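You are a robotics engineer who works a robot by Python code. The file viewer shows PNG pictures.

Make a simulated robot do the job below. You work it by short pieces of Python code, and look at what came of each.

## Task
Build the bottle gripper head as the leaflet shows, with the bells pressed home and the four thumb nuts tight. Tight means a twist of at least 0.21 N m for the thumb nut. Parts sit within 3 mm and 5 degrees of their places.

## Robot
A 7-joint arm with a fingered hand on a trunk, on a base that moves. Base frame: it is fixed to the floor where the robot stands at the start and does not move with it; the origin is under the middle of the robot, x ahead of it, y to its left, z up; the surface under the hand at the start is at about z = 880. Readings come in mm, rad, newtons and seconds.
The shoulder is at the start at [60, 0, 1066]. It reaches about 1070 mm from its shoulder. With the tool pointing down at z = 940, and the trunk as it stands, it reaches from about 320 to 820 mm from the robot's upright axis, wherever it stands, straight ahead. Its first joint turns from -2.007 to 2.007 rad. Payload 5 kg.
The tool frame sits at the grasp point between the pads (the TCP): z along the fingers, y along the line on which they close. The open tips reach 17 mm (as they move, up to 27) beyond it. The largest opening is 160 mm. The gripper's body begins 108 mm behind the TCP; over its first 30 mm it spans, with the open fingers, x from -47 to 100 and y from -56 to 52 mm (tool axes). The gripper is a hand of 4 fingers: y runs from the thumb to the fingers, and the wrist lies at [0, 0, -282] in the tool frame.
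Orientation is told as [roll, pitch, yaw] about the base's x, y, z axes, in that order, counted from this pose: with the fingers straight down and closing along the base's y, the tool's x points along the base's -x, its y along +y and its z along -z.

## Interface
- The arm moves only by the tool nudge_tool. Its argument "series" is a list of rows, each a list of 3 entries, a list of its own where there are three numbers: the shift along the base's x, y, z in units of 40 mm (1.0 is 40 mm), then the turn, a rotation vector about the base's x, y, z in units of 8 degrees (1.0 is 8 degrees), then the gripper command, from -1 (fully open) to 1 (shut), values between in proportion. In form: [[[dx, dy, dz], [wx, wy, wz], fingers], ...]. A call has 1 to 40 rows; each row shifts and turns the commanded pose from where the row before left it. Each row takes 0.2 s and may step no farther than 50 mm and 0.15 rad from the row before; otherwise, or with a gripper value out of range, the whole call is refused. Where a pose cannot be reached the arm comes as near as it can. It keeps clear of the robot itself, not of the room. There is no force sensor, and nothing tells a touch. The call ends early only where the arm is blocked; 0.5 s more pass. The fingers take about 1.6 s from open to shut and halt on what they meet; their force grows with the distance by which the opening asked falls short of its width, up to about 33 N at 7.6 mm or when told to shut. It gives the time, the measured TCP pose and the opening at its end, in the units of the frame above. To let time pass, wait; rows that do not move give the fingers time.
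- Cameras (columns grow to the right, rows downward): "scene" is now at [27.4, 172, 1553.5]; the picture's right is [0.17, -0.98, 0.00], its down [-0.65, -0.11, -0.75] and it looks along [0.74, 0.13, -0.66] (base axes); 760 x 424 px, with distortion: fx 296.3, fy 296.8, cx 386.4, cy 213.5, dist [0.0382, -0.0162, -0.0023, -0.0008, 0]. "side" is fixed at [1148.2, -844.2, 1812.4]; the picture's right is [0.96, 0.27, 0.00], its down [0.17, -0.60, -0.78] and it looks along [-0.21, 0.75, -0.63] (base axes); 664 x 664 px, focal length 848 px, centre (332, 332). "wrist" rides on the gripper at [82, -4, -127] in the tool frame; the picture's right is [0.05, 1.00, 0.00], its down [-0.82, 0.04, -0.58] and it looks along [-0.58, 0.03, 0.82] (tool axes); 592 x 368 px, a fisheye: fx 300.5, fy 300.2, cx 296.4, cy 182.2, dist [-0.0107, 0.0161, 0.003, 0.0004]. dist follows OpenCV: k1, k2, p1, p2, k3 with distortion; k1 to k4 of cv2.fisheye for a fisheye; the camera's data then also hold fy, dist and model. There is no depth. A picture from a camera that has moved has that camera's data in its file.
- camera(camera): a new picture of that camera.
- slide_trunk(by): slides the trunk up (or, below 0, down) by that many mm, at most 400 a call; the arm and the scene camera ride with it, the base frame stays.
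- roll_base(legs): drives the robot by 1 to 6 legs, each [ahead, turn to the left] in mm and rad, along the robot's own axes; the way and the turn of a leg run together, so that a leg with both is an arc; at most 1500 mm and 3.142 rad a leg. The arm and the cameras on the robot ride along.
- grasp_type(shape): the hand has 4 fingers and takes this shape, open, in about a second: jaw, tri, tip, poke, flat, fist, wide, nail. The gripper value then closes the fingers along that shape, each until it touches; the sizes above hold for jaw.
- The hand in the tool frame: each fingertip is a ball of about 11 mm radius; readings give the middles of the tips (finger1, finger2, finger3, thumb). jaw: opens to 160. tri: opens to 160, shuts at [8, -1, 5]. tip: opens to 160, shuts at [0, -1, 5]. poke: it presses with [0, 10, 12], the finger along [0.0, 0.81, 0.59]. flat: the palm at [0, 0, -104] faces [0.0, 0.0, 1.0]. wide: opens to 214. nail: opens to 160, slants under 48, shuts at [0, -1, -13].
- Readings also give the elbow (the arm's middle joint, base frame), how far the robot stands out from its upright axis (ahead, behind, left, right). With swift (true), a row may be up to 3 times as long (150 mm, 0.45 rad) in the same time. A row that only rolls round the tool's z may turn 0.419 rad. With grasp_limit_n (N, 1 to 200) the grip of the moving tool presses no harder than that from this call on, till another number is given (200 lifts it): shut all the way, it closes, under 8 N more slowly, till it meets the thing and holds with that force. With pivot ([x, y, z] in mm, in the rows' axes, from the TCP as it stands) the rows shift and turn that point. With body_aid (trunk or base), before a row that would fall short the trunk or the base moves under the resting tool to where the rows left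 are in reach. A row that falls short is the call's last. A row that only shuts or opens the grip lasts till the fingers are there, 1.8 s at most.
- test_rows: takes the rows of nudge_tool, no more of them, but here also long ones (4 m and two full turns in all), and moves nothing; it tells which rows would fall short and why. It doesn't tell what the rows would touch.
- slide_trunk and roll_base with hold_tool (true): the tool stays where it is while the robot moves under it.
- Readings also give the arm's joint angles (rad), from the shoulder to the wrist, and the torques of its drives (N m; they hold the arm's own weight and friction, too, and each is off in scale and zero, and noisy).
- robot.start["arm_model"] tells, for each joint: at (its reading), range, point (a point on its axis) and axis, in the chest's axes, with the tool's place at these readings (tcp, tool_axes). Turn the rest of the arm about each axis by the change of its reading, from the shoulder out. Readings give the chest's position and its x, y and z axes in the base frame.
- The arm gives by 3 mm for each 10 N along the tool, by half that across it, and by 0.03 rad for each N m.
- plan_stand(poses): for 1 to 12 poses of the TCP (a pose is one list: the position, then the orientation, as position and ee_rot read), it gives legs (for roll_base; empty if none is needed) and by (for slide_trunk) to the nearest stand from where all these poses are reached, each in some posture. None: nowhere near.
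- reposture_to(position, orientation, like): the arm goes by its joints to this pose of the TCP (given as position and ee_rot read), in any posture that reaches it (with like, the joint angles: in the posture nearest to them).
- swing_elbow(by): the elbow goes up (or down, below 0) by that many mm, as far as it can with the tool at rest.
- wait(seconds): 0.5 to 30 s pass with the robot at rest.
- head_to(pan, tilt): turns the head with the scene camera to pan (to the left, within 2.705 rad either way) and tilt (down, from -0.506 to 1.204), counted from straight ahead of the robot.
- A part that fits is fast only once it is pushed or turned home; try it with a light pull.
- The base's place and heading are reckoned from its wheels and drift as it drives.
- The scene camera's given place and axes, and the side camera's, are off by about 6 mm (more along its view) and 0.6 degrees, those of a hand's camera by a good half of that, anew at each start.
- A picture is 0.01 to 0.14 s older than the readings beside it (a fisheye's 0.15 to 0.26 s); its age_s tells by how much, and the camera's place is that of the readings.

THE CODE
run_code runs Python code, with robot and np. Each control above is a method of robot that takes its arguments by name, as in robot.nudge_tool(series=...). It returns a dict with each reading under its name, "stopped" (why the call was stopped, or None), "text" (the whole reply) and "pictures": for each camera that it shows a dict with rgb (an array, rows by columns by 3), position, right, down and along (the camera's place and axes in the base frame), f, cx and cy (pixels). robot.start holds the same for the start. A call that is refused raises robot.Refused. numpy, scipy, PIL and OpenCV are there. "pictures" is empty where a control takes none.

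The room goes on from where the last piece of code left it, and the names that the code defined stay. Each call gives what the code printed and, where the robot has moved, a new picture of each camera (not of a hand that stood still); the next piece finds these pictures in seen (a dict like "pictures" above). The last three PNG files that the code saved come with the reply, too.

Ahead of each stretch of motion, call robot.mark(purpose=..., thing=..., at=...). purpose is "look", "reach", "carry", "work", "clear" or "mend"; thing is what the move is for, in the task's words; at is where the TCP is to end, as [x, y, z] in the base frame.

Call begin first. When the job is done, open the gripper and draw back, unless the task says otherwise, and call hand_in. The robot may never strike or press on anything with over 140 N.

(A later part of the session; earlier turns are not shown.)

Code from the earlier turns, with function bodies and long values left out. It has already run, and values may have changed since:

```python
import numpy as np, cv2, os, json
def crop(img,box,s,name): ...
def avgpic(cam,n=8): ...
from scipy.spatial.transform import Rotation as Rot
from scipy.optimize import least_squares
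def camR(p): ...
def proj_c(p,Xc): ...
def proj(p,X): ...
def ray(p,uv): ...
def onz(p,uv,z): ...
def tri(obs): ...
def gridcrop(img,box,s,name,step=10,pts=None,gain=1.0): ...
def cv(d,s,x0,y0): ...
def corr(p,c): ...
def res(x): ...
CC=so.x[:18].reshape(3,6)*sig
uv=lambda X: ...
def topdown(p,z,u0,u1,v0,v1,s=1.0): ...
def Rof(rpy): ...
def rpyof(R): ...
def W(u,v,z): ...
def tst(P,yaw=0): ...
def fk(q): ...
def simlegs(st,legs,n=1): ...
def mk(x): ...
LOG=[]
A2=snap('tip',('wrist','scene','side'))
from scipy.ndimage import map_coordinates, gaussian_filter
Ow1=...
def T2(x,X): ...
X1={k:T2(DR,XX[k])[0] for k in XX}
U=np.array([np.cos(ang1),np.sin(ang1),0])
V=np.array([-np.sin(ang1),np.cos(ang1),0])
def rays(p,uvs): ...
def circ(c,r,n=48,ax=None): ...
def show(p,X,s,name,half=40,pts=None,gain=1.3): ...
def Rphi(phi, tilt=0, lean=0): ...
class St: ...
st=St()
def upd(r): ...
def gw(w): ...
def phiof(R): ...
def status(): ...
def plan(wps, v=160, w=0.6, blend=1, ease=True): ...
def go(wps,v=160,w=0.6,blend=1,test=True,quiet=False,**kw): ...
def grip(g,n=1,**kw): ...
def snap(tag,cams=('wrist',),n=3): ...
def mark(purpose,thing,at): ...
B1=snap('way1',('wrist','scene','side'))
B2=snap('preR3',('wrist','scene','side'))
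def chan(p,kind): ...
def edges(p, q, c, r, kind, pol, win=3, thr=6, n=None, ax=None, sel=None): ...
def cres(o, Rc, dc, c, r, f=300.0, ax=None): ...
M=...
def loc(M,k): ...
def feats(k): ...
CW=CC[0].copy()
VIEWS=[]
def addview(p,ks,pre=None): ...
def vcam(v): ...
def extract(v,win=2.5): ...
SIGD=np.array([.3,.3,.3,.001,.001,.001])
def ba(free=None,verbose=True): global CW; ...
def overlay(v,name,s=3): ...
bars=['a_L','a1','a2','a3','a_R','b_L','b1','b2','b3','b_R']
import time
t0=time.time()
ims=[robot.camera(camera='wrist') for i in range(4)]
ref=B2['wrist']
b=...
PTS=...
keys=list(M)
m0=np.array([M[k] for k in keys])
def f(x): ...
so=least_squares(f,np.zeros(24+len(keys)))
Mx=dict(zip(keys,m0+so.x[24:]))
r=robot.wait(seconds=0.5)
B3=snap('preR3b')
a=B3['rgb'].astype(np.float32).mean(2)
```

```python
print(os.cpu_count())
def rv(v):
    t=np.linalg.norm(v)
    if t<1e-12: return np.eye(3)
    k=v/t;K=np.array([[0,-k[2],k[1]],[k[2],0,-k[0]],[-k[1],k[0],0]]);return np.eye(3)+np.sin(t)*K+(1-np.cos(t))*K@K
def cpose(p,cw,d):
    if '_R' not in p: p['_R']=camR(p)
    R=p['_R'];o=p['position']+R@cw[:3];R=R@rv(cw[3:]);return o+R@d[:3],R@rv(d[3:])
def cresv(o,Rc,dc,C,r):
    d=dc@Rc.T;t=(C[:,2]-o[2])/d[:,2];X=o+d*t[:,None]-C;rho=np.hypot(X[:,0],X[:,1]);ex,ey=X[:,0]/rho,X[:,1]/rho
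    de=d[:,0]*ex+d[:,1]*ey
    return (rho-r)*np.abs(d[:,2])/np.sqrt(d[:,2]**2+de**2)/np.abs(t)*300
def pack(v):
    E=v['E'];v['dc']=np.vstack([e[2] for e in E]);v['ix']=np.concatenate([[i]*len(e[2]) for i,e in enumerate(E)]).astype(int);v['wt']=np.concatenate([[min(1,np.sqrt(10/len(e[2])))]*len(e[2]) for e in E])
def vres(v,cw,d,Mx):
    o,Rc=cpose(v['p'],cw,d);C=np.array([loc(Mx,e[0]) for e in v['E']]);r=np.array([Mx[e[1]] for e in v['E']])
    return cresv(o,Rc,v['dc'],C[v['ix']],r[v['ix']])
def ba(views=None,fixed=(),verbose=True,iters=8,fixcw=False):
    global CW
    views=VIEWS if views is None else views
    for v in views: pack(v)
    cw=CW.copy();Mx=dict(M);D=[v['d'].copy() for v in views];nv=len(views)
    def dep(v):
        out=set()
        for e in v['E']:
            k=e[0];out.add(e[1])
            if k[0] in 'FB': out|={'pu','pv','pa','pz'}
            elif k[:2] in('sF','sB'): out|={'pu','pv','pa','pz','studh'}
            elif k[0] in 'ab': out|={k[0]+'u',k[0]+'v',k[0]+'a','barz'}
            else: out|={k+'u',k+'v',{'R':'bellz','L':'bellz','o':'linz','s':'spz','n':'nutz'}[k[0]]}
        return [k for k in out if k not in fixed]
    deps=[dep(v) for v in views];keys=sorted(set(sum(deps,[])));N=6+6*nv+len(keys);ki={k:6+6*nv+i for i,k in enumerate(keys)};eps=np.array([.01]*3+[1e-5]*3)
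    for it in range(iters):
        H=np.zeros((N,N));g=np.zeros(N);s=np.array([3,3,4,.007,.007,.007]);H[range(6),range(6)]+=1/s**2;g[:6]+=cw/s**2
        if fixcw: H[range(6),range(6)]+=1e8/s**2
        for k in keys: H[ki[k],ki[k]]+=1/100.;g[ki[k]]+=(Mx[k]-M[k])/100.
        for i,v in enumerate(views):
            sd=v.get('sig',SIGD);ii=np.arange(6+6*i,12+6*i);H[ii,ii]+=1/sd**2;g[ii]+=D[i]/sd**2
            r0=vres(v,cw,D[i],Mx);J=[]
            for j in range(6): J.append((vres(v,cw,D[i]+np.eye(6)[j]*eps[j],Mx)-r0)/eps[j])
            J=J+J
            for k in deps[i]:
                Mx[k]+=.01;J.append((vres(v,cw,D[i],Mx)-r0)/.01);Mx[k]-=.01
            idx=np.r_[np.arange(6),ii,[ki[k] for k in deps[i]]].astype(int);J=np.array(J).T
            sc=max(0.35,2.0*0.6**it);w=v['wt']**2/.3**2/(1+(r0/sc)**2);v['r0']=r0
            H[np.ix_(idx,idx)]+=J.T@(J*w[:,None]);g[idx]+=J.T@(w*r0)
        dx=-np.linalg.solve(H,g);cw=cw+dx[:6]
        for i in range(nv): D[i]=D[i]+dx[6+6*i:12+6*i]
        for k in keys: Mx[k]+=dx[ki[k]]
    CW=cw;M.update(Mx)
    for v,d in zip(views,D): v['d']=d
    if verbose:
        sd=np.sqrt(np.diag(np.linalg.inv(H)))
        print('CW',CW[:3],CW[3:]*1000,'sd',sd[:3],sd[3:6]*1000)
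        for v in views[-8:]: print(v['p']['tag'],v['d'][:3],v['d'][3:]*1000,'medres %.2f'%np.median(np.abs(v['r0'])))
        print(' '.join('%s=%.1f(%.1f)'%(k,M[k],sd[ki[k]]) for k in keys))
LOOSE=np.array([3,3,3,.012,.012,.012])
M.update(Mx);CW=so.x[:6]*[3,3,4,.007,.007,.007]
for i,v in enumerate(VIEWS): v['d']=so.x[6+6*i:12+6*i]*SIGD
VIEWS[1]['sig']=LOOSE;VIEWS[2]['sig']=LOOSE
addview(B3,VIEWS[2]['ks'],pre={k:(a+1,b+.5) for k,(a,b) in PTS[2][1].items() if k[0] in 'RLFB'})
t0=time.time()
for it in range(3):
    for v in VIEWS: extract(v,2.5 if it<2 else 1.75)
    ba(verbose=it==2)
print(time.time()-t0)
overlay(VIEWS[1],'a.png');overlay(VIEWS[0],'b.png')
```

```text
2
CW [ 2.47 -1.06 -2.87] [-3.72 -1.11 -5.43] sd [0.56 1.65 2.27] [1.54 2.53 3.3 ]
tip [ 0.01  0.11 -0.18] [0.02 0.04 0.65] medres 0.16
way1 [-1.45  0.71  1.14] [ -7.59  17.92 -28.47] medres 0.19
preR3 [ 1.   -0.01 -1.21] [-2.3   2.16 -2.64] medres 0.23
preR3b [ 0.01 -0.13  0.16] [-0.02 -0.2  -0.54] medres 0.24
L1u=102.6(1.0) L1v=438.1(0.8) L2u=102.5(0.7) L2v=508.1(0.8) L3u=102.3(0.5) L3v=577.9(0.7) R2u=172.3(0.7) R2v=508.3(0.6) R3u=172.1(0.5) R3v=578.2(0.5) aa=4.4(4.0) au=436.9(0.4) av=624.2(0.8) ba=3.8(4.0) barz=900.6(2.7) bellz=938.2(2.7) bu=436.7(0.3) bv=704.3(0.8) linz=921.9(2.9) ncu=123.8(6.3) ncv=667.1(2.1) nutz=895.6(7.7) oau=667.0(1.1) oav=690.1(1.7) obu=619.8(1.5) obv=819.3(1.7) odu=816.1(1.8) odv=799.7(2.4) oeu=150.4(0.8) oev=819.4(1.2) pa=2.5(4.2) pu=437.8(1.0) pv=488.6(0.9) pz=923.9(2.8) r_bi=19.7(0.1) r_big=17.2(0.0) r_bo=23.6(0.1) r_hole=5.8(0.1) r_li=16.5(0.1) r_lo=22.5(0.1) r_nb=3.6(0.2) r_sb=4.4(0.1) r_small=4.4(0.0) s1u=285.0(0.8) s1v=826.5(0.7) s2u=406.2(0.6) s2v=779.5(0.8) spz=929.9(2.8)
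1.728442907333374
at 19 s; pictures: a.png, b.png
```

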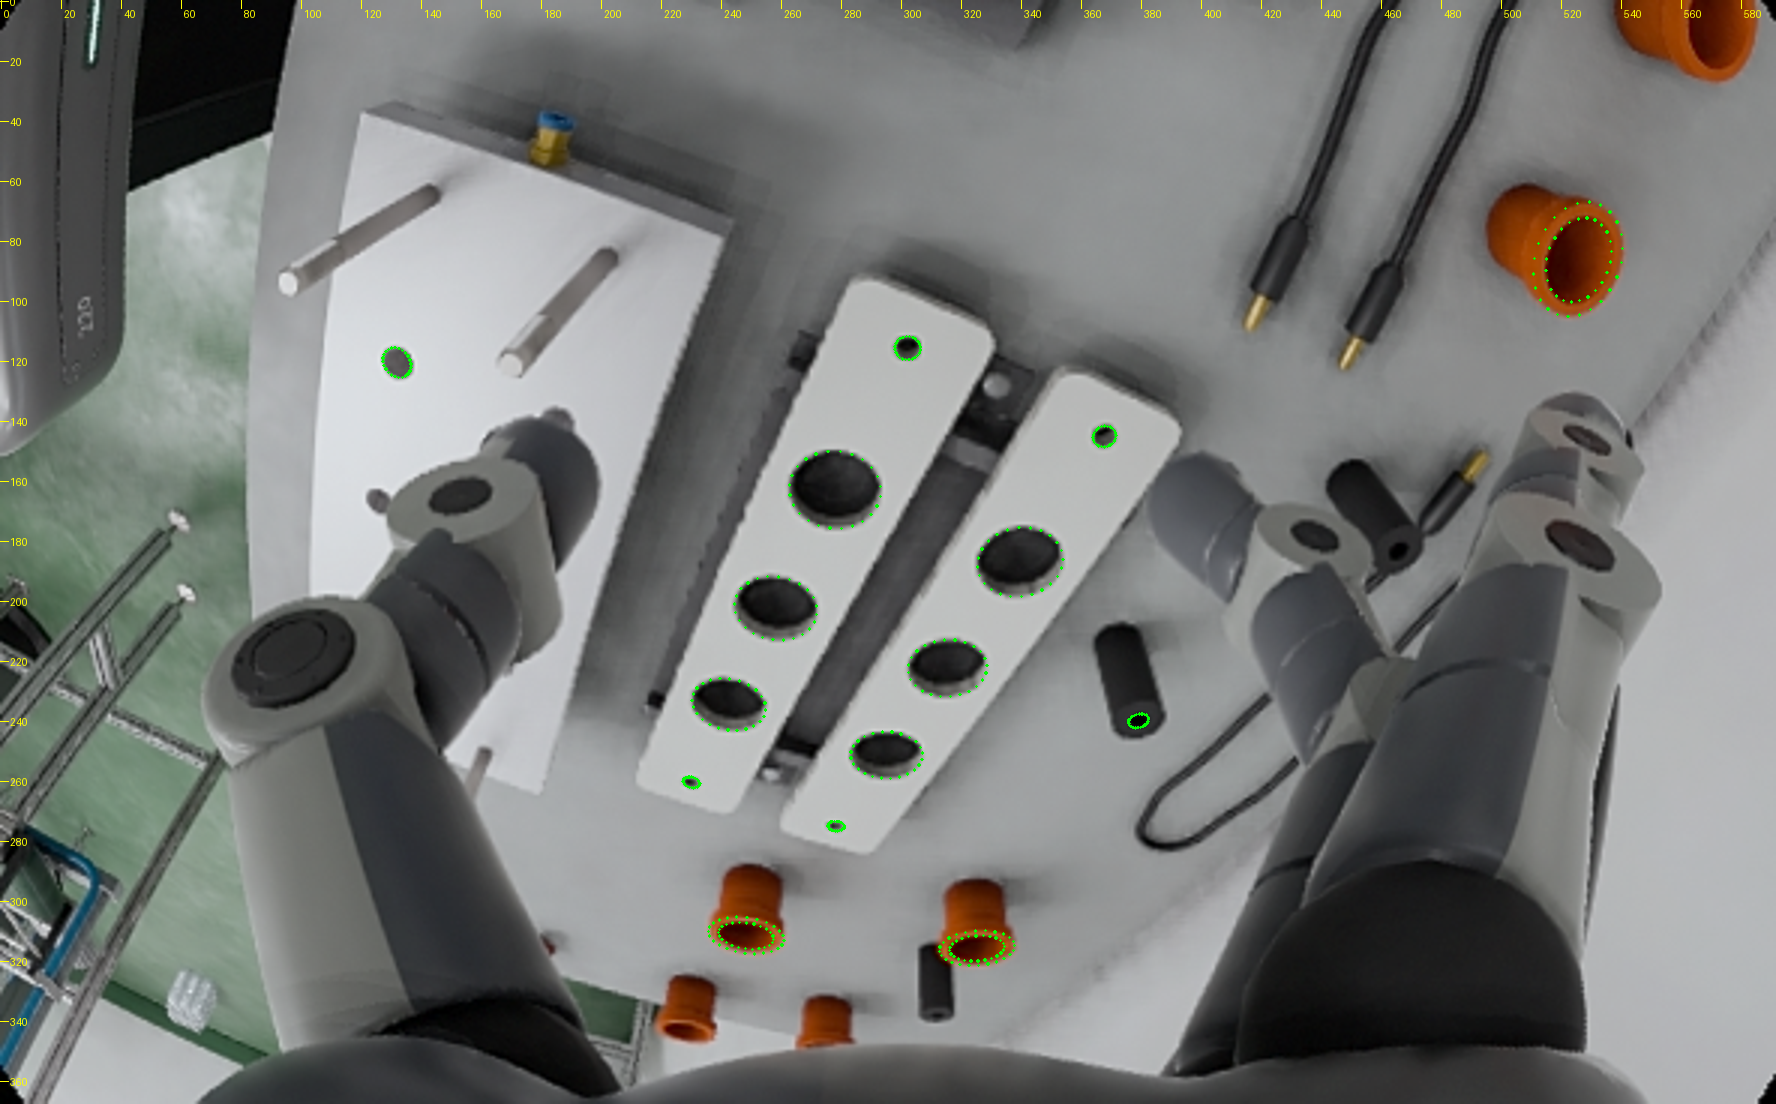

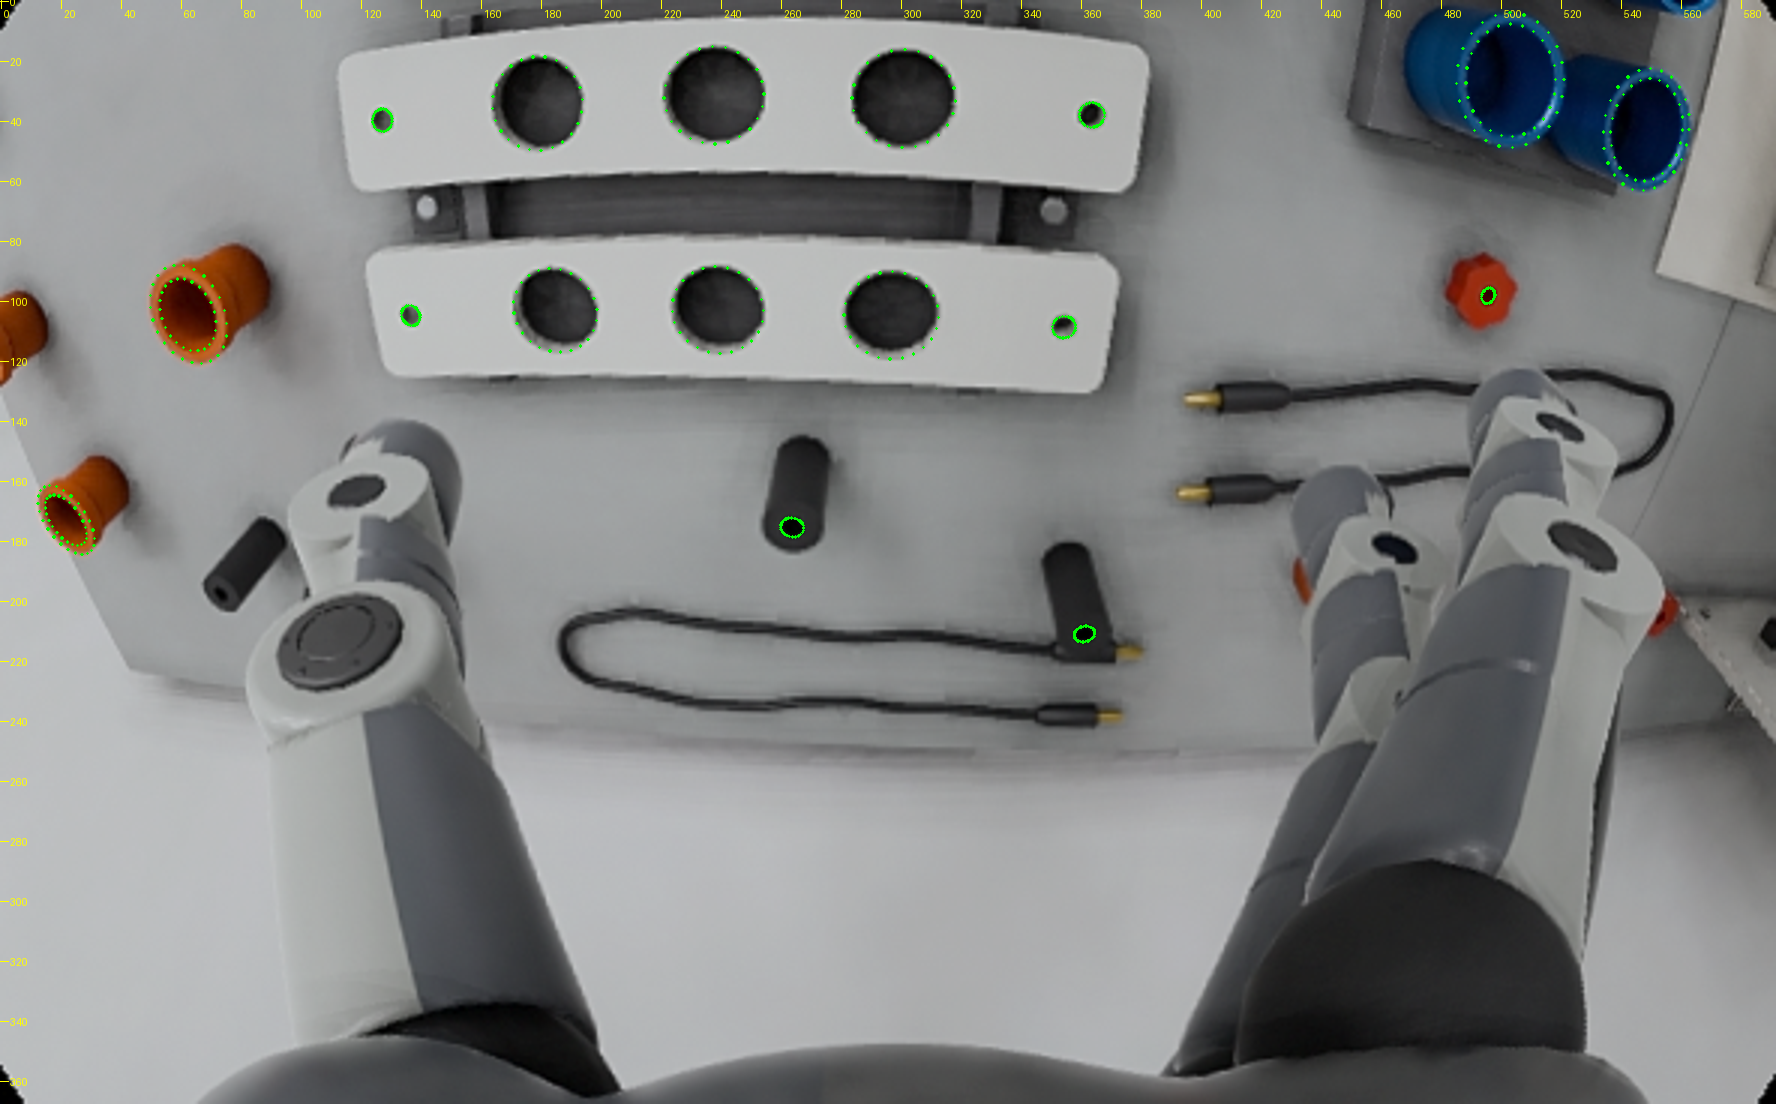

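```python
def toolcam(p=None):
    # camera pose in the tool frame, averaged over all settled wrist views
    L=[q for q in LOG if q['cam']=='wrist' and q.get('R') is not None]
    o=np.mean([q['R'].T@(q['position']-q['tcp']) for q in L],0);R=Rot.from_matrix([q['R'].T@camR(q) for q in L]).mean().as_matrix()
    return o,R
def tcam(p):
    o,R=toolcam();q=dict(p);q['position']=o;q['right'],q['down'],q['along']=R.T;return corr(q,CW)
def tcp_from_cam(p):
    o,R=toolcam();Rt=camR(p)@R.T;return p['position']-Rt@o,Rt
def onx(q,uvp,x):
    d=ray(q,uvp);return q['position']+d*(x-q['position'][0])/d[0]
q=tcam(B2['wrist'])
for nm,px,x in [('thumb dist',(540,497),12),('thumb prox',(330,642),14),('fing dist',(1250,523),11),('fing prox',(1385,690),11),('outer dist',(1578,433),41),('outer prox',(1573,541),41),('fing tip',(1115,497),0),('thumb tip',(643,477),0)]:
    print(nm,onx(q,(px[0]/3-.5,px[1]/3-.5),x))
print('open160');
for nm,px,x in [('thumb dist',(356,491),12),('thumb prox',(332,640),14),('fing dist',(1394,548),11)]:
    print(nm,onx(q,(px[0]/3-.5,px[1]/3-.5),x))
print('w100')
for nm,px,x in [('thumb dist',(460,496),12),('thumb prox',(292,657),14),('fing dist',(1315,536),11)]:
    print(nm,onx(q,(px[0]/3-.5,px[1]/3-.5),x))
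def ballpts(q,c,r=11,n=32):
    d=c-q['position'];d/=np.linalg.norm(d);a=np.cross(d,[0,1,0]);a/=np.linalg.norm(a);b=np.cross(d,a);t=np.arange(n)*2*np.pi/n
    return c+r*(np.cos(t)[:,None]*a+np.sin(t)[:,None]*b)
pts=np.vstack([ballpts(q,np.array(c)) for c in [(0,44,5.7),(0,-45,4.2),(30,123,-13)]])
gridcrop(B3['rgb'],(130,110,560,230),4,'a.png',20,proj(q,pts),1.6)
```

```text
thumb dist [ 12.   -52.3  -18.24]
thumb prox [ 14.   -69.1  -56.06]
fing dist [ 11.    58.73 -14.3 ]
fing prox [ 11.    66.4  -52.86]
outer dist [ 41.   103.35 -29.73]
outer prox [ 41.    77.27 -60.43]
fing tip [ 0.   42.71  9.05]
thumb tip [  0.   -43.24   8.1 ]
open160
thumb dist [ 12.   -86.07 -18.33]
thumb prox [ 14.   -68.99 -55.66]
fing dist [ 11.    84.63 -19.11]
w100
thumb dist [ 12.   -65.94 -18.77]
thumb prox [ 14.   -73.34 -59.48]
fing dist [ 11.    69.81 -16.97]
at 19 s; pictures: a.png
```

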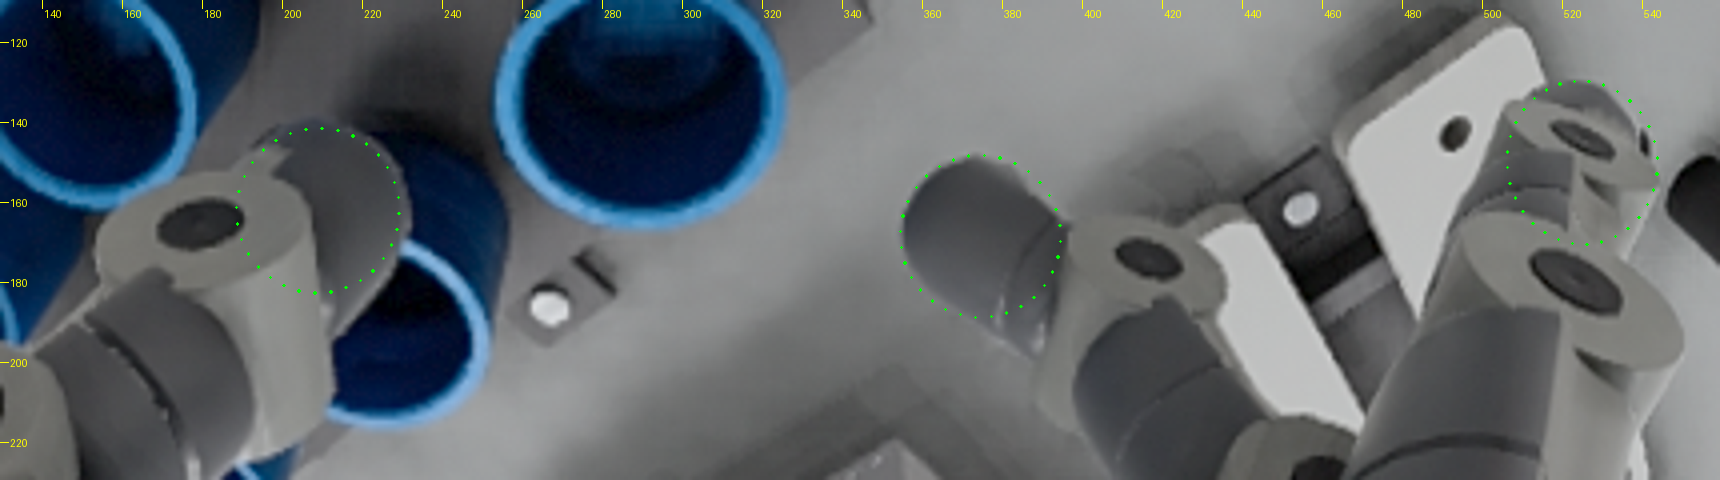

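```python
def handpts(w,shape='tip'):
    def seg(ps):
        out=[]
        for (a,ra),(b,rb) in zip(ps[:-1],ps[1:]):
            a=np.array(a,float);b=np.array(b,float);n=max(2,int(np.linalg.norm(b-a)/6))
            out+=[np.r_[a+(b-a)*t,ra+(rb-ra)*t] for t in np.linspace(0,1,n)]
        return out
    yt=w/2+12;yf=w/2+11;H=[]
    H+=seg([((0,-yt,4.2),11),((0,-np.interp(w,[0,66,100,160],[26,53,66,86]),-18),13),((0,-np.interp(w,[0,66,100,160],[58,70,73,70]),-56),16),((0,-42,-110),16)])
    for x in ([0] if shape=='tip' else [-30,0,30]):
        H+=seg([((x,yf,5.7),11),((x,np.interp(w,[0,66,100,160],[28,59,70,85]),-15),12.5),((x,np.interp(w,[0,66,100,160],[52,66,69,68]),-53),13),((x,35,-100),13)])
    if shape=='tip':
        for x in (-30,30): H+=seg([((x,123,-13),11),((x,103,-30),12.5),((x,77,-60),13),((x,35,-100),13)])
    H+=[np.r_[0,0,-150,60],np.r_[88,-4,-133,23],np.r_[60,-4,-140,18],np.r_[-55,25,-165,20]]+seg([((0,0,-190),42),((0,0,-282),52)])
    return np.array(H)
TABZ=880
OBS={}   # name: (u,v,r,z0,z1)
def setobs():
    for k in ['sFL','sFR','sBL','sBR']: a=uv(loc(M,k));OBS[k]=(a[0],a[1],4.2,900,a[2])
for k in ['R1','R2','R3','L1','L2','L3']: OBS[k]=(M[k+'u'],M[k+'v'],23.6,890,M['bellz'])
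for k in ['oa','ob','oc','od','oe','of']: OBS[k]=(M[k+'u'],M[k+'v'],22.5,880,923)
for k in ['s1','s2','s3','s4']: OBS[k]=(M[k+'u'],M[k+'v'],10.5,880,932)
for k in ['na','nb','nc','nd']: OBS[k]=(M[k+'u'],M[k+'v'],17,880,897)
setobs()
BOX={'table':(-1000,895,355,960,850,880),'plate':(289,587,424,554,880,924),'tray':(62,212,400,618,880,897),'bara':(288,586,594,655,880,901),'barb':(288,586,674,735,880,901),
     'cabinet':(462,757,872,1000,1298,1800),'panel':(-900,-132,836,856,880,1155),'cyl':(-420,-168,795,840,930,1100),'chart':(-760,-295,835,860,1150,1600),'wall':(-1200,1200,990,1100,0,2000),'leafbase':(-412,12,440,648,880,884)}
def clear(p,R,w,held=None,skip=(),shape='tip'):
    H=handpts(w,shape)
    if held is not None: H=np.vstack([H,held])
    X=H[:,:3]@R.T+p;X=np.c_[X@U,X@V,X[:,2]];rr=H[:,3];out={}
    for k,(u,v,r,z0,z1) in OBS.items():
        a=np.hypot(X[:,0]-u,X[:,1]-v)-r;b=np.maximum(X[:,2]-z1,z0-X[:,2])
        out[k]=(np.hypot(np.maximum(a,0),np.maximum(b,0))+np.minimum(np.maximum(a,b),0)-rr).min()
    for k,b in BOX.items():
        d=np.maximum(np.array(b[0::2])-X,X-np.array(b[1::2]));out[k]=(np.linalg.norm(np.maximum(d,0),axis=1)+np.minimum(d.max(1),0)-rr).min()
    # leaflet: slanted sheet with its prop behind
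    a=np.array([447,888.]);b=np.array([603,1143.]);t=np.clip(((X[:,1:]-a)@(b-a))/((b-a)@(b-a)),0,1);dv=np.linalg.norm(X[:,1:]-a-t[:,None]*(b-a),axis=1);du=np.maximum(np.maximum(X[:,0]-13,-412-X[:,0]),0)
    out['leaflet']=(np.hypot(du,dv)-rr).min()
    a=np.array([640,882.]);b=np.array([540,1040.]);t=np.clip(((X[:,1:]-a)@(b-a))/((b-a)@(b-a)),0,1);dv=np.linalg.norm(X[:,1:]-a-t[:,None]*(b-a),axis=1);du=np.maximum(np.maximum(X[:,0]+50,-350-X[:,0]),0)
    out['prop']=(np.hypot(du,dv)-rr).min()
    return {k:v for k,v in out.items() if k not in skip}
def worst(o,n=3): return [(k,round(float(v),1)) for k,v in sorted(o.items(),key=lambda a:a[1])[:n]]
def pathclear(wps,held=None,skip=(),w=None,shape='tip',**kw):
    rows,_,_,_=plan(wps,**kw);p=st.cp.copy();R=st.cR.copy();o={}
    for d,t,g in rows:
        for h in range(2):
            p=p+np.array(d)*20;R=rv(np.radians(np.array(t)*4))@R
            for k,v in clear(p,R,(1-g)*80 if w is None else w,held,skip,shape).items(): o[k]=min(o.get(k,1e9),v)
    return o
def heldcyl(r,z0,z1,x=0,y=0): return np.array([[x+(r-4)*np.cos(t),y+(r-4)*np.sin(t),z,4] for z in np.linspace(z0+4,z1-4,5) for t in np.arange(12)*np.pi/6])
def settle(tag,cams=('wrist',),t=0.5):
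    upd(robot.wait(seconds=t));return snap(tag,cams)
R=Rphi(45);P=loc(M,'R3')+R@[0,0.5,0];P[2]=932
print(worst(pathclear([(P+[0,0,30],R,None),(P,R,None,80)],skip=['R3'])))
go([(P+[0,0,30],R,None,120),(P,R,None,80)])
grip(1)
C1=settle('gripR3',('wrist','side'));status();print(st.r['fingertips'],uv(tcp_from_cam(C1['wrist'])[0]))
gridcrop(C1['wrist']['rgb'],(100,40,500,300),4,'a.png',20,None,1.4)
```

```text
[('L2', 12.6), ('L3', 13.6), ('R2', 13.9)]
tcp [171.79 577.58 932.4 ] phi 45.2 err [-0.69 -0.93  0.4 ] rerr(mrad) [-4.  2.  4.] w 66.3 q [-0.271, 0.208, 0.229, 2.068, -0.33, 1.019, 1.038] stop None
tcp [171.79 577.58 932.4 ] phi 45.2 err [-0.69 -0.93  0.4 ] rerr(mrad) [-2.  1.  4.] w 40.4 q [-0.271, 0.208, 0.229, 2.068, -0.33, 1.018, 1.038] stop None
tips [[29.7, 120.4, -9.7], [-0.5, 28.6, 5.7], [-30.4, 120.2, -11.5], [-0.8, -32.4, 3.4]]
tcp [171.86 577.65 932.4 ] phi 45.2 err [-0.62 -0.86  0.4 ] rerr(mrad) [-2.  1.  4.] w 40.6 q [-0.271, 0.208, 0.229, 2.068, -0.33, 1.018, 1.038] stop None
[[29.9, 106.5, -1.3], [-0.5, 28.6, 5.7], [-29.5, 106.8, -0.8], [-0.7, -31.7, 3.1]] [171.83 579.53 933.09]
at 22 s; pictures: scene, wrist, side, a.png
```

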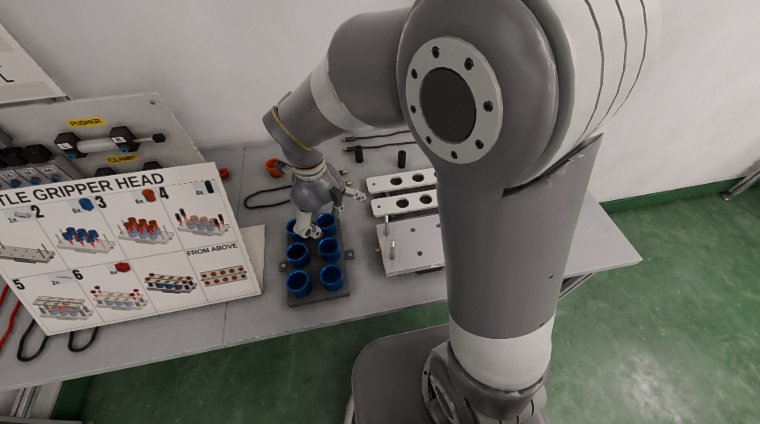

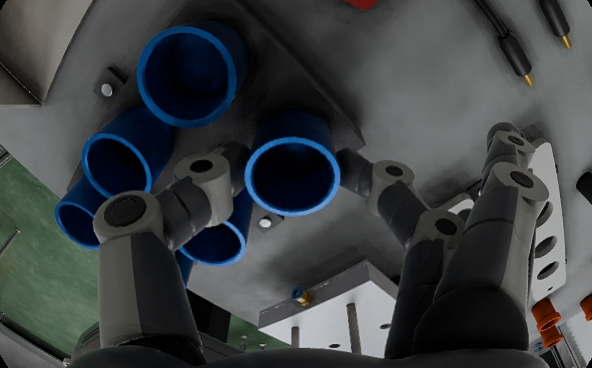

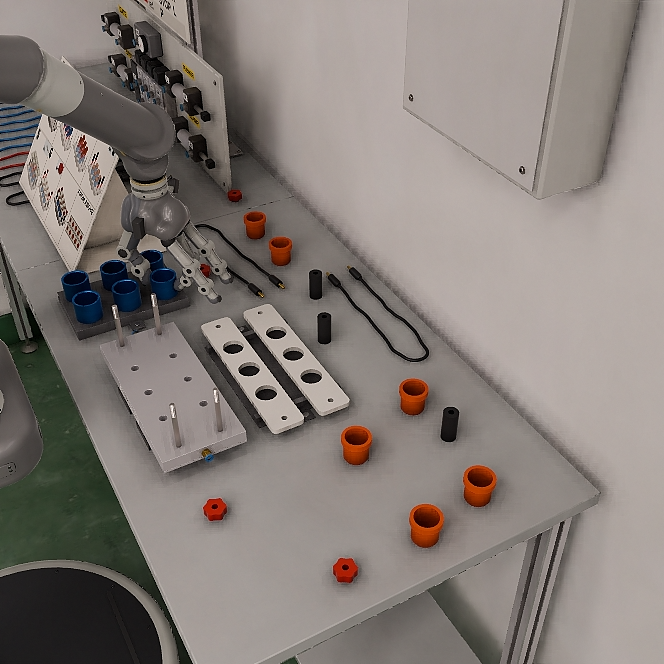

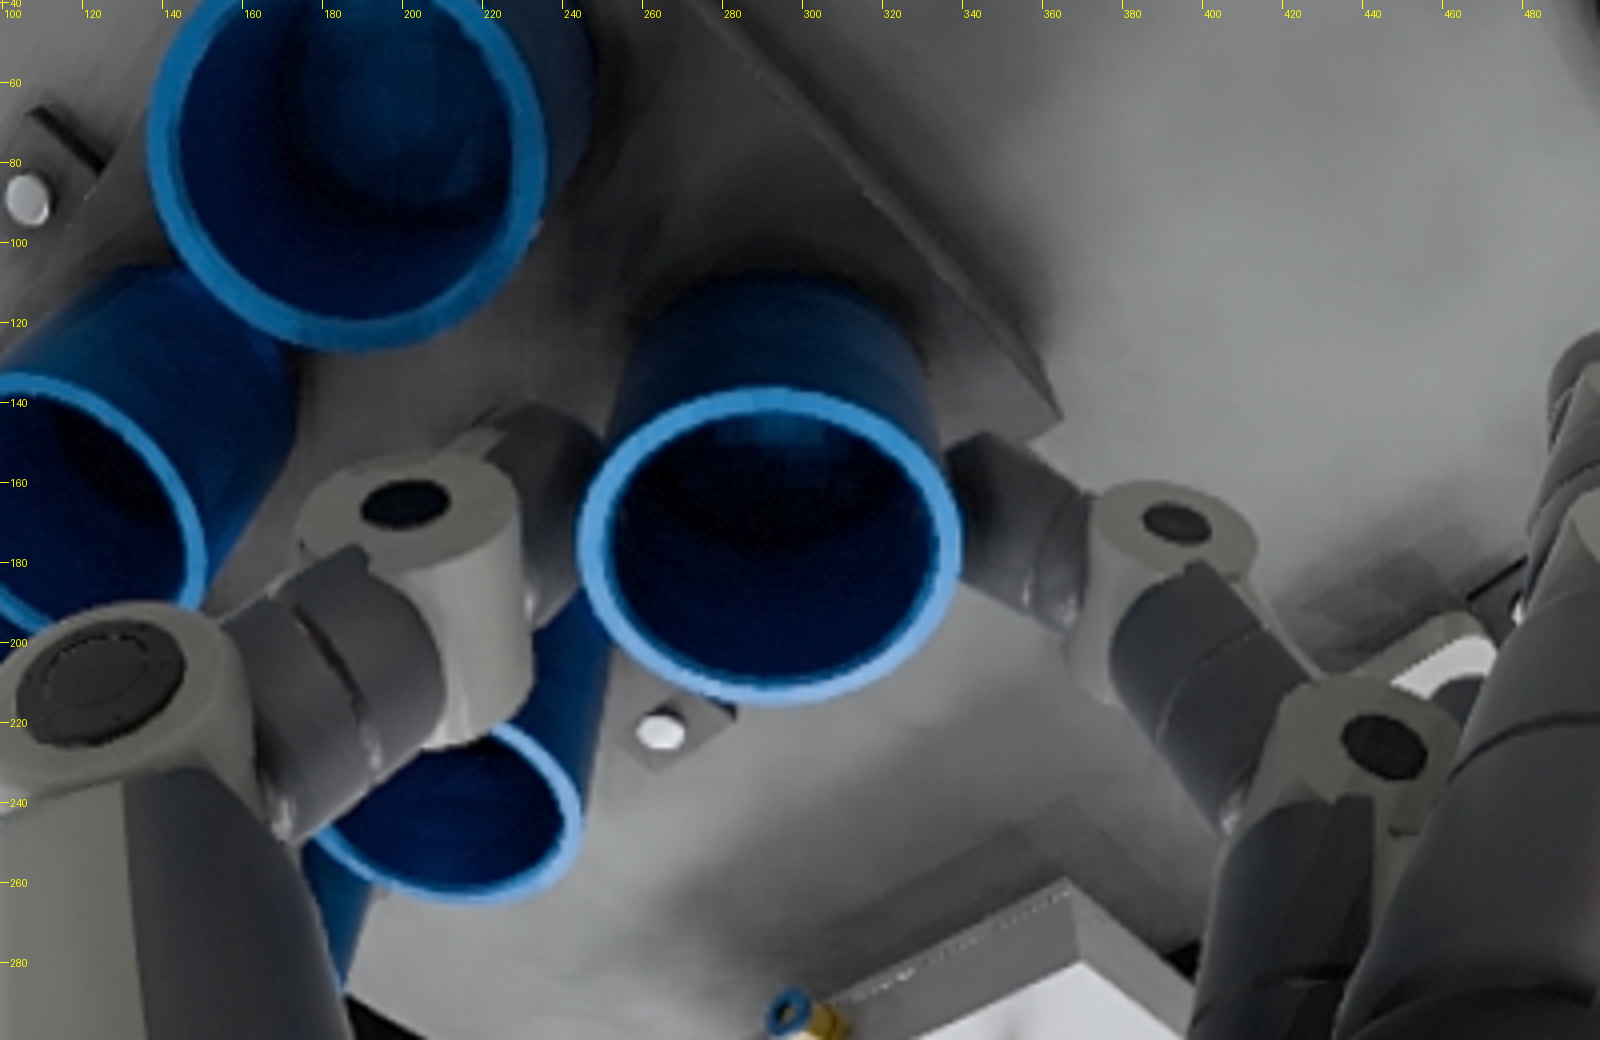

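```python
_hp=handpts
def handpts(w,shape='tip'):
    H=_hp(w,shape)
    if shape=='tip': H=np.vstack([H]+[[[x,106,-1,11],[x,114,-7,11],[x,95,-20,12.5]] for x in(-30,30)])
    return H
def fitring(p,q,c,rs,kind,win=(6,3,2),tilt=True,thr=10,sel=None,fixz=False):
    c=np.array(c,float);ax=np.zeros(2);Rc=camR(q);o=q['position'];z0=c[2]
    for wn in win:
        E=[(edges(p,q,c,r,kind,pol,wn,thr,ax=ax,sel=sel),r) for r,pol in rs];E=[(rays(p,e),r) for e,r in E if len(e)>3]
        f=lambda x:np.concatenate([cres(o,Rc,dc,x[:3],r,ax=x[3:]) for dc,r in E]+[x[3:]*(3 if tilt else 3000),[(x[2]-z0)*(30 if fixz else .01)]])
        so=least_squares(f,np.r_[c,ax],loss='cauchy',f_scale=max(.35,wn/4),x_scale=[1,1,1,.05,.05]);c=so.x[:3];ax=so.x[3:]
    return c,ax,np.median(np.abs(so.fun)),len(so.fun)
def inhand_bell(p,c0=(0,-1.5,-5)):
    c,ax,res,n=fitring(p,tcam(p),c0,[(M['r_bo'],-1),(M['r_bi'],1)],'blue',win=(4,3,2));print('in hand',c,'tilt deg',np.degrees(ax),'res %.2f n %d'%(res,n));return c,ax
v=addview(C1['wrist'],['L3','L2','L1','R2','B1']);extract(v,3);ba(verbose=False);extract(v,2);ba()
inhand_bell(C1['wrist'])
del OBS['R3'];HB=heldcyl(23.6,-6,52)
T=loc(M,'F3');mark('carry','bell',[T[0],T[1],960])
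wps=[(st.cp+[0,0,28],None,None,70),(W(195,575,1050),Rphi(50),None),(W(260,555,1075),Rphi(58),None),(W(420,485,1072),Rphi(80),None),(T+[0,0,115],Rphi(90),None),(T+[0,0,80],Rphi(90),None,100)]
print(worst(pathclear(wps,HB,skip=['tray','table'],w=47)))
go(wps)
C2=settle('hoverF3',('wrist','side','scene'));status();print(st.r['fingertips'],uv(tcp_from_cam(C2['wrist'])[0]))
inhand_bell(C2['wrist'])
gridcrop(C2['wrist']['rgb'],(0,0,592,368),3,'a.png',20,None,1.3)
show(C2['side'],st.cp+np.array([0,0,-20]),8,'b.png',60)
```

```text
CW [ 2.18 -0.71 -2.24] [-1.27 -0.86 -4.36] sd [0.53 1.64 2.26] [1.3  2.49 3.29]
tip [ 0.01  0.32 -0.48] [-0.4  -0.02  0.59] medres 0.16
way1 [-0.84  0.41  0.73] [ -9.97  16.71 -29.02] medres 0.19
preR3 [ 1.58 -0.28 -1.93] [-3.92  1.17 -3.27] medres 0.23
preR3b [ 0.32 -0.25 -0.47] [-1.06 -0.23 -0.73] medres 0.26
gripR3 [-0.32 -0.08  0.94] [1.53 0.11 0.27] medres 0.40
L1u=102.5(1.0) L1v=438.4(0.8) L2u=102.4(0.7) L2v=508.4(0.7) L3u=102.3(0.5) L3v=578.2(0.7) R2u=172.3(0.7) R2v=508.5(0.5) R3u=172.1(0.5) R3v=578.3(0.5) aa=3.5(4.0) au=437.0(0.3) av=624.1(0.8) ba=2.7(4.0) barz=900.4(2.7) bellz=938.3(2.7) bu=436.9(0.3) bv=704.2(0.8) linz=922.0(2.8) ncu=123.8(6.3) ncv=667.4(2.1) nutz=895.4(7.7) oau=666.6(1.1) oav=689.8(1.7) obu=619.5(1.5) obv=818.8(1.7) odu=815.1(1.7) odv=798.8(2.4) oeu=150.7(0.8) oev=819.3(1.2) pa=1.7(4.2) pu=438.0(0.9) pv=488.5(0.9) pz=923.6(2.8) r_bi=19.7(0.0) r_big=17.2(0.0) r_bo=23.6(0.1) r_hole=5.8(0.1) r_li=16.4(0.1) r_lo=22.5(0.1) r_nb=3.6(0.2) r_sb=4.4(0.1) r_small=4.4(0.0) s1u=285.3(0.7) s1v=826.5(0.7) s2u=406.4(0.5) s2v=779.4(0.8) spz=929.7(2.8)
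in hand [ 0.01 -0.43 -7.58] tilt deg [-0.83 -0.78] res 0.42 n 147
[('L3', 15.1), ('R2', 15.3), ('sBL', 18.1)]
tcp [ 501.88  456.98 1004.3 ] phi 89.7 err [-0.14  0.36  0.7 ] rerr(mrad) [-2.  0. -4.] w 40.3 q [0.368, -0.255, -0.056, 2.354, -0.356, 1.227, -0.75] stop None
tcp [ 501.95  457.05 1004.4 ] phi 89.7 err [-0.07  0.43  0.8 ] rerr(mrad) [-2. -1. -4.] w 40.3 q [0.368, -0.257, -0.056, 2.354, -0.358, 1.227, -0.75] stop None
[[29.9, 95.3, 3.3], [-0.5, 28.6, 5.7], [-29.5, 94.5, 4.3], [-0.7, -31.7, 3.1]] [ 501.47  456.7  1004.93]
in hand [-0.41 -0.49 -6.96] tilt deg [-0.93 -0.48] res 0.39 n 147
at 28 s; pictures: scene, wrist, side, a.png, b.png
```

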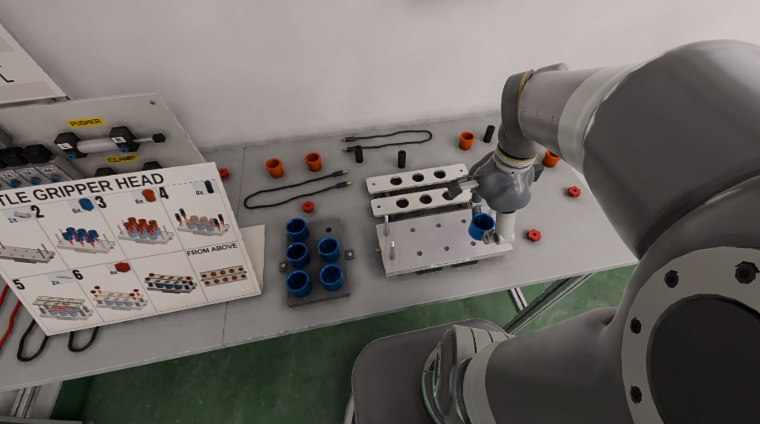

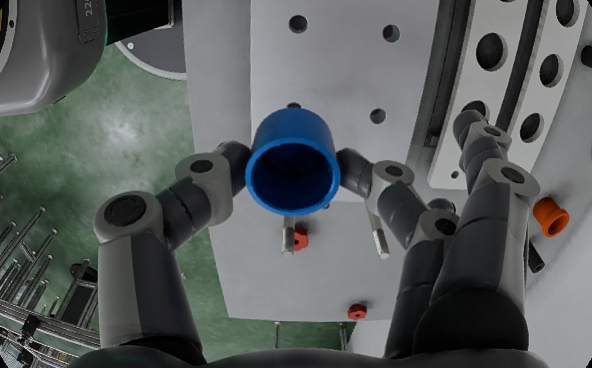

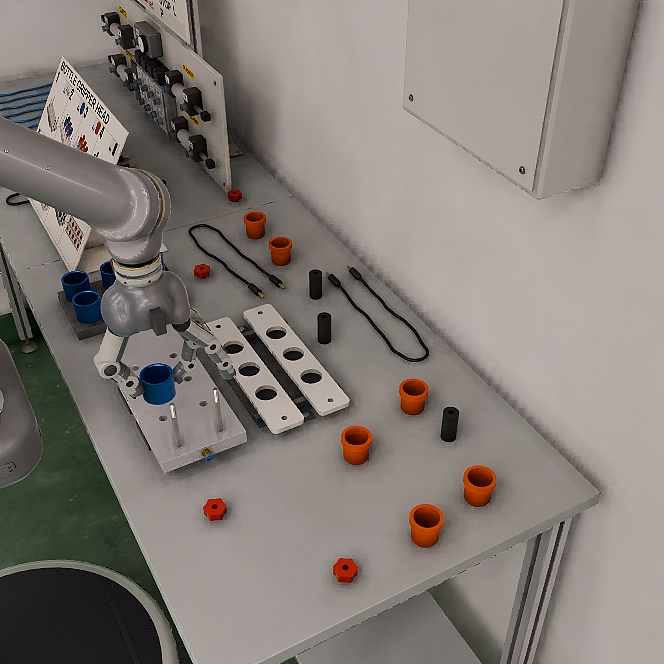

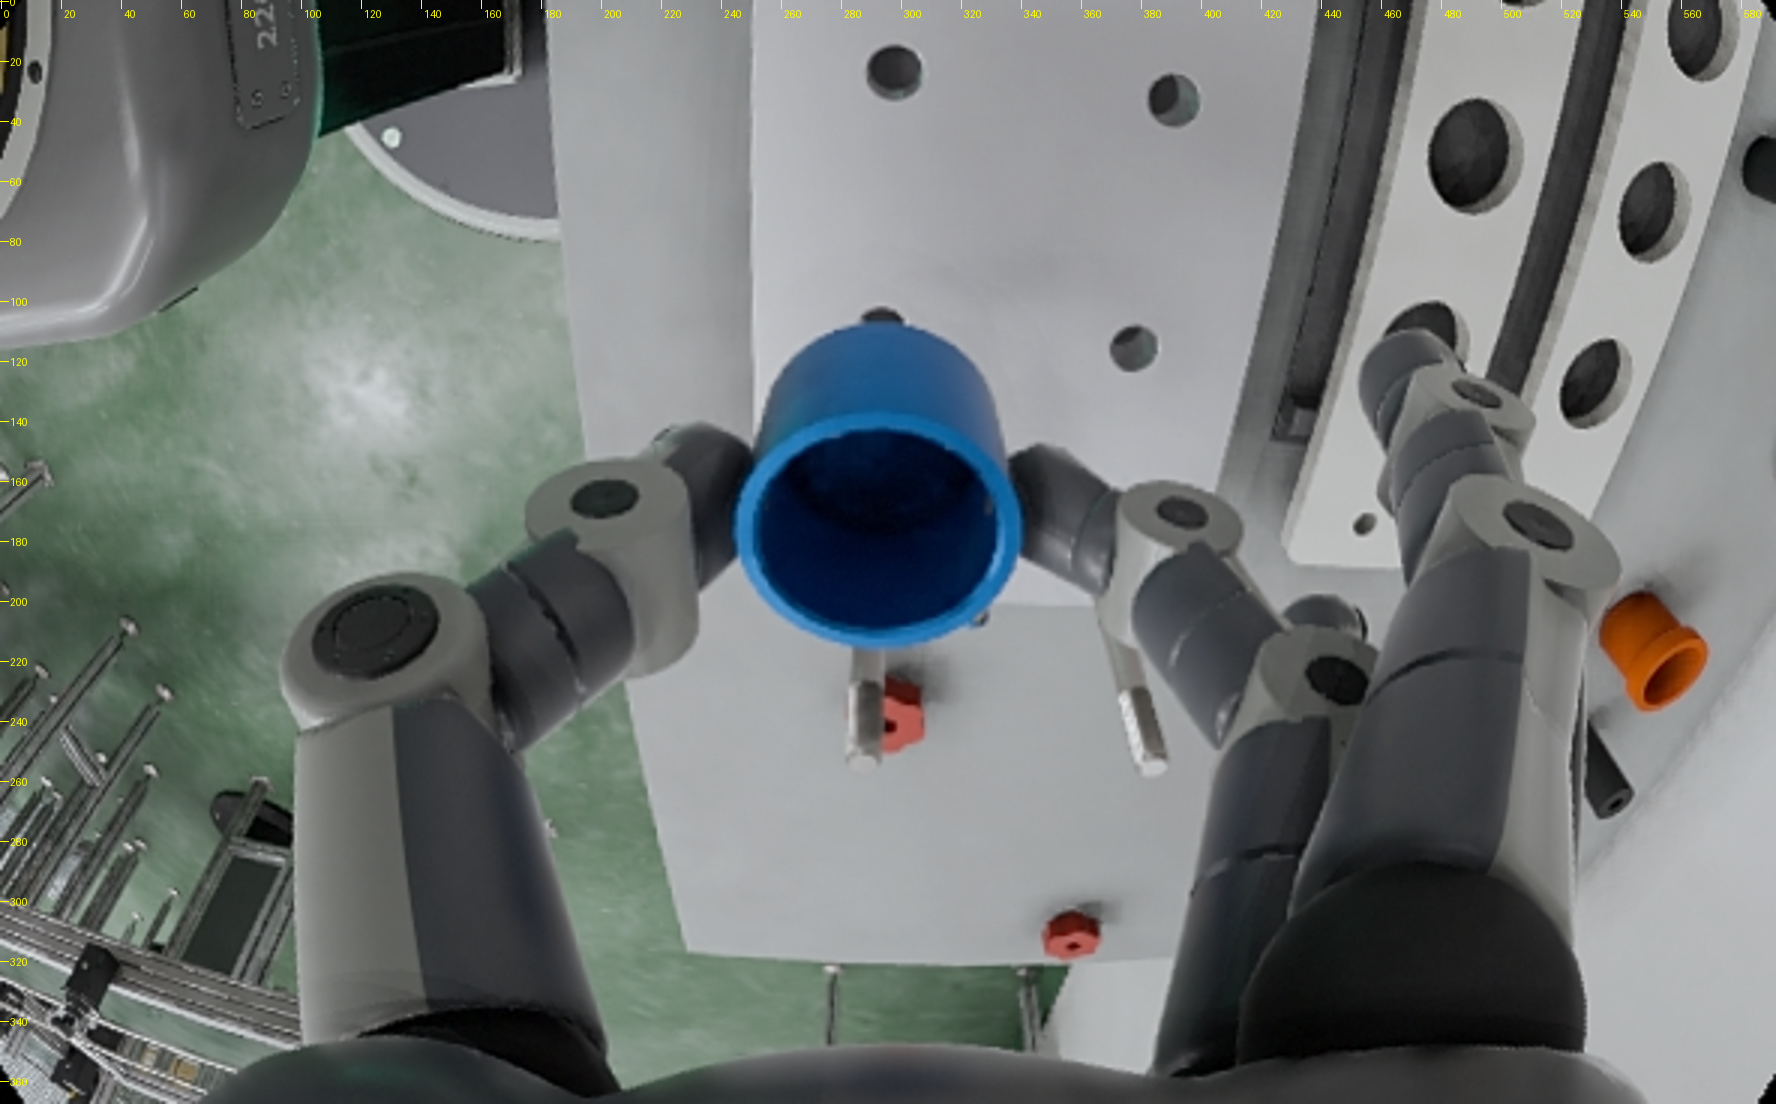

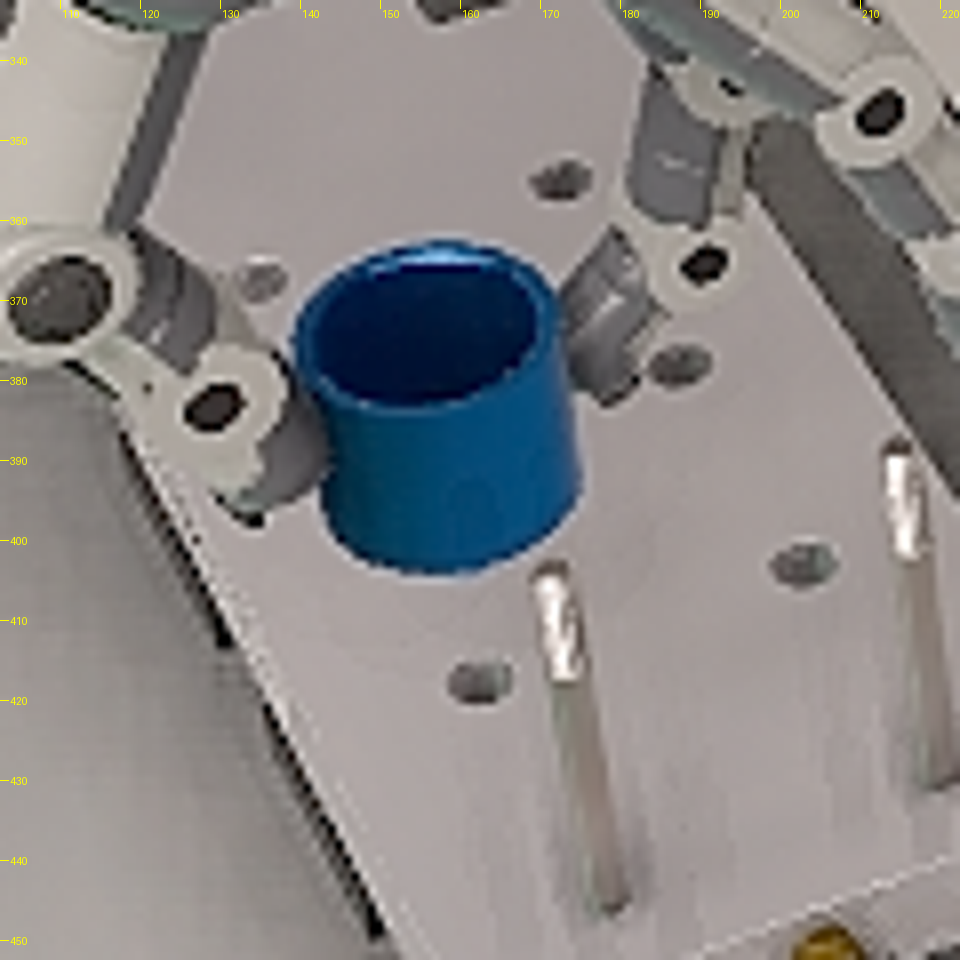

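```python
v=addview(C2['wrist'],['F2','B2','B3','a2','b2','b3','a_R','oa','nb'])
extract(v,3);ba(verbose=False);extract(v,2);ba()
overlay(v,'a.png')
def bottomz(p,c,ax,r,kind='blue',zs=np.arange(30,56,0.25),angs=np.radians(np.arange(-45,46,5)),pol=1):
    q=tcam(p);I=chan(p,kind);Rr=rv(np.array([-ax[1],ax[0],0]))
    prof=[]
    for z in zs:
        P=c+np.c_[r*np.cos(angs),r*np.sin(angs),0*angs+z]@Rr.T;u=proj(q,P);prof.append(map_coordinates(I,[u[:,1],u[:,0]],order=1).mean())
    d=-pol*np.gradient(gaussian_filter(np.array(prof),2));return zs[d.argmax()],d.max()
for p in (C1['wrist'],C2['wrist']):
    c,ax=inhand_bell(p);print(bottomz(p,c,ax,23.6),bottomz(p,c,ax*0,23.6))
q=tcam(p);pts=np.vstack([circ(c,23.6,36,ax),circ(c,19.7,36,ax),circ(c+[0,0,42],23.6,36)])
gridcrop(p['rgb'],(220,90,370,230),8,'b.png',10,proj(q,pts),1.3)
```

```text
CW [ 3.26 -1.39 -3.39] [-4.12 -5.86  0.32] sd [0.35 1.61 2.24] [0.96 1.2  1.47]
tip [ 0.07  0.36 -0.63] [-0.08 -0.01  1.11] medres 0.15
way1 [-0.88  1.44  0.5 ] [ -6.61  17.52 -28.2 ] medres 0.19
preR3 [ 1.49 -0.27 -2.09] [-3.28  1.96 -3.31] medres 0.23
preR3b [ 0.32 -0.28 -0.6 ] [-0.58  0.19 -0.8 ] medres 0.27
gripR3 [-0.36 -0.1   0.9 ] [1.37 0.21 0.44] medres 0.39
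hoverF3 [ 0.   -0.01  0.33] [-0.73 -0.65 -0.53] medres 0.17
L1u=101.1(0.5) L1v=439.6(0.6) L2u=101.5(0.4) L2v=509.8(0.5) L3u=101.8(0.4) L3v=579.6(0.4) R2u=171.4(0.4) R2v=509.4(0.4) R3u=171.6(0.3) R3v=579.2(0.4) aa=-3.7(1.8) au=436.5(0.3) av=623.2(0.4) ba=-3.8(1.9) barz=901.5(2.7) bellz=939.2(2.7) bu=436.9(0.3) bv=703.3(0.4) linz=922.9(2.8) ncu=123.4(6.3) ncv=668.7(2.1) nutz=895.9(7.7) oau=666.9(1.0) oav=687.3(0.8) obu=620.5(1.4) obv=816.7(1.1) odu=817.0(1.6) odv=795.7(1.2) oeu=151.5(0.5) oev=820.6(1.1) pa=-4.7(2.0) pu=436.1(0.4) pv=488.1(0.4) pz=925.4(2.7) r_bi=19.7(0.0) r_big=17.3(0.0) r_bo=23.6(0.1) r_hole=6.1(0.0) r_li=16.5(0.1) r_lo=22.5(0.1) r_nb=3.6(0.2) r_sb=4.4(0.1) r_small=4.4(0.0) s1u=286.2(0.4) s1v=826.7(0.6) s2u=406.9(0.4) s2v=778.7(0.5) spz=930.8(2.8)
in hand [ 0.91 -0.2  -8.35] tilt deg [-0.91 -0.77] res 0.48 n 147
(np.float64(31.75), np.float32(0.3496008)) (np.float64(31.25), np.float32(0.3708372))
in hand [ 0.55 -0.18 -7.8 ] tilt deg [-1.01 -0.62] res 0.42 n 147
(np.float64(36.75), np.float32(2.5435848)) (np.float64(35.5), np.float32(2.71451))
at 28 s; pictures: a.png, b.png
```

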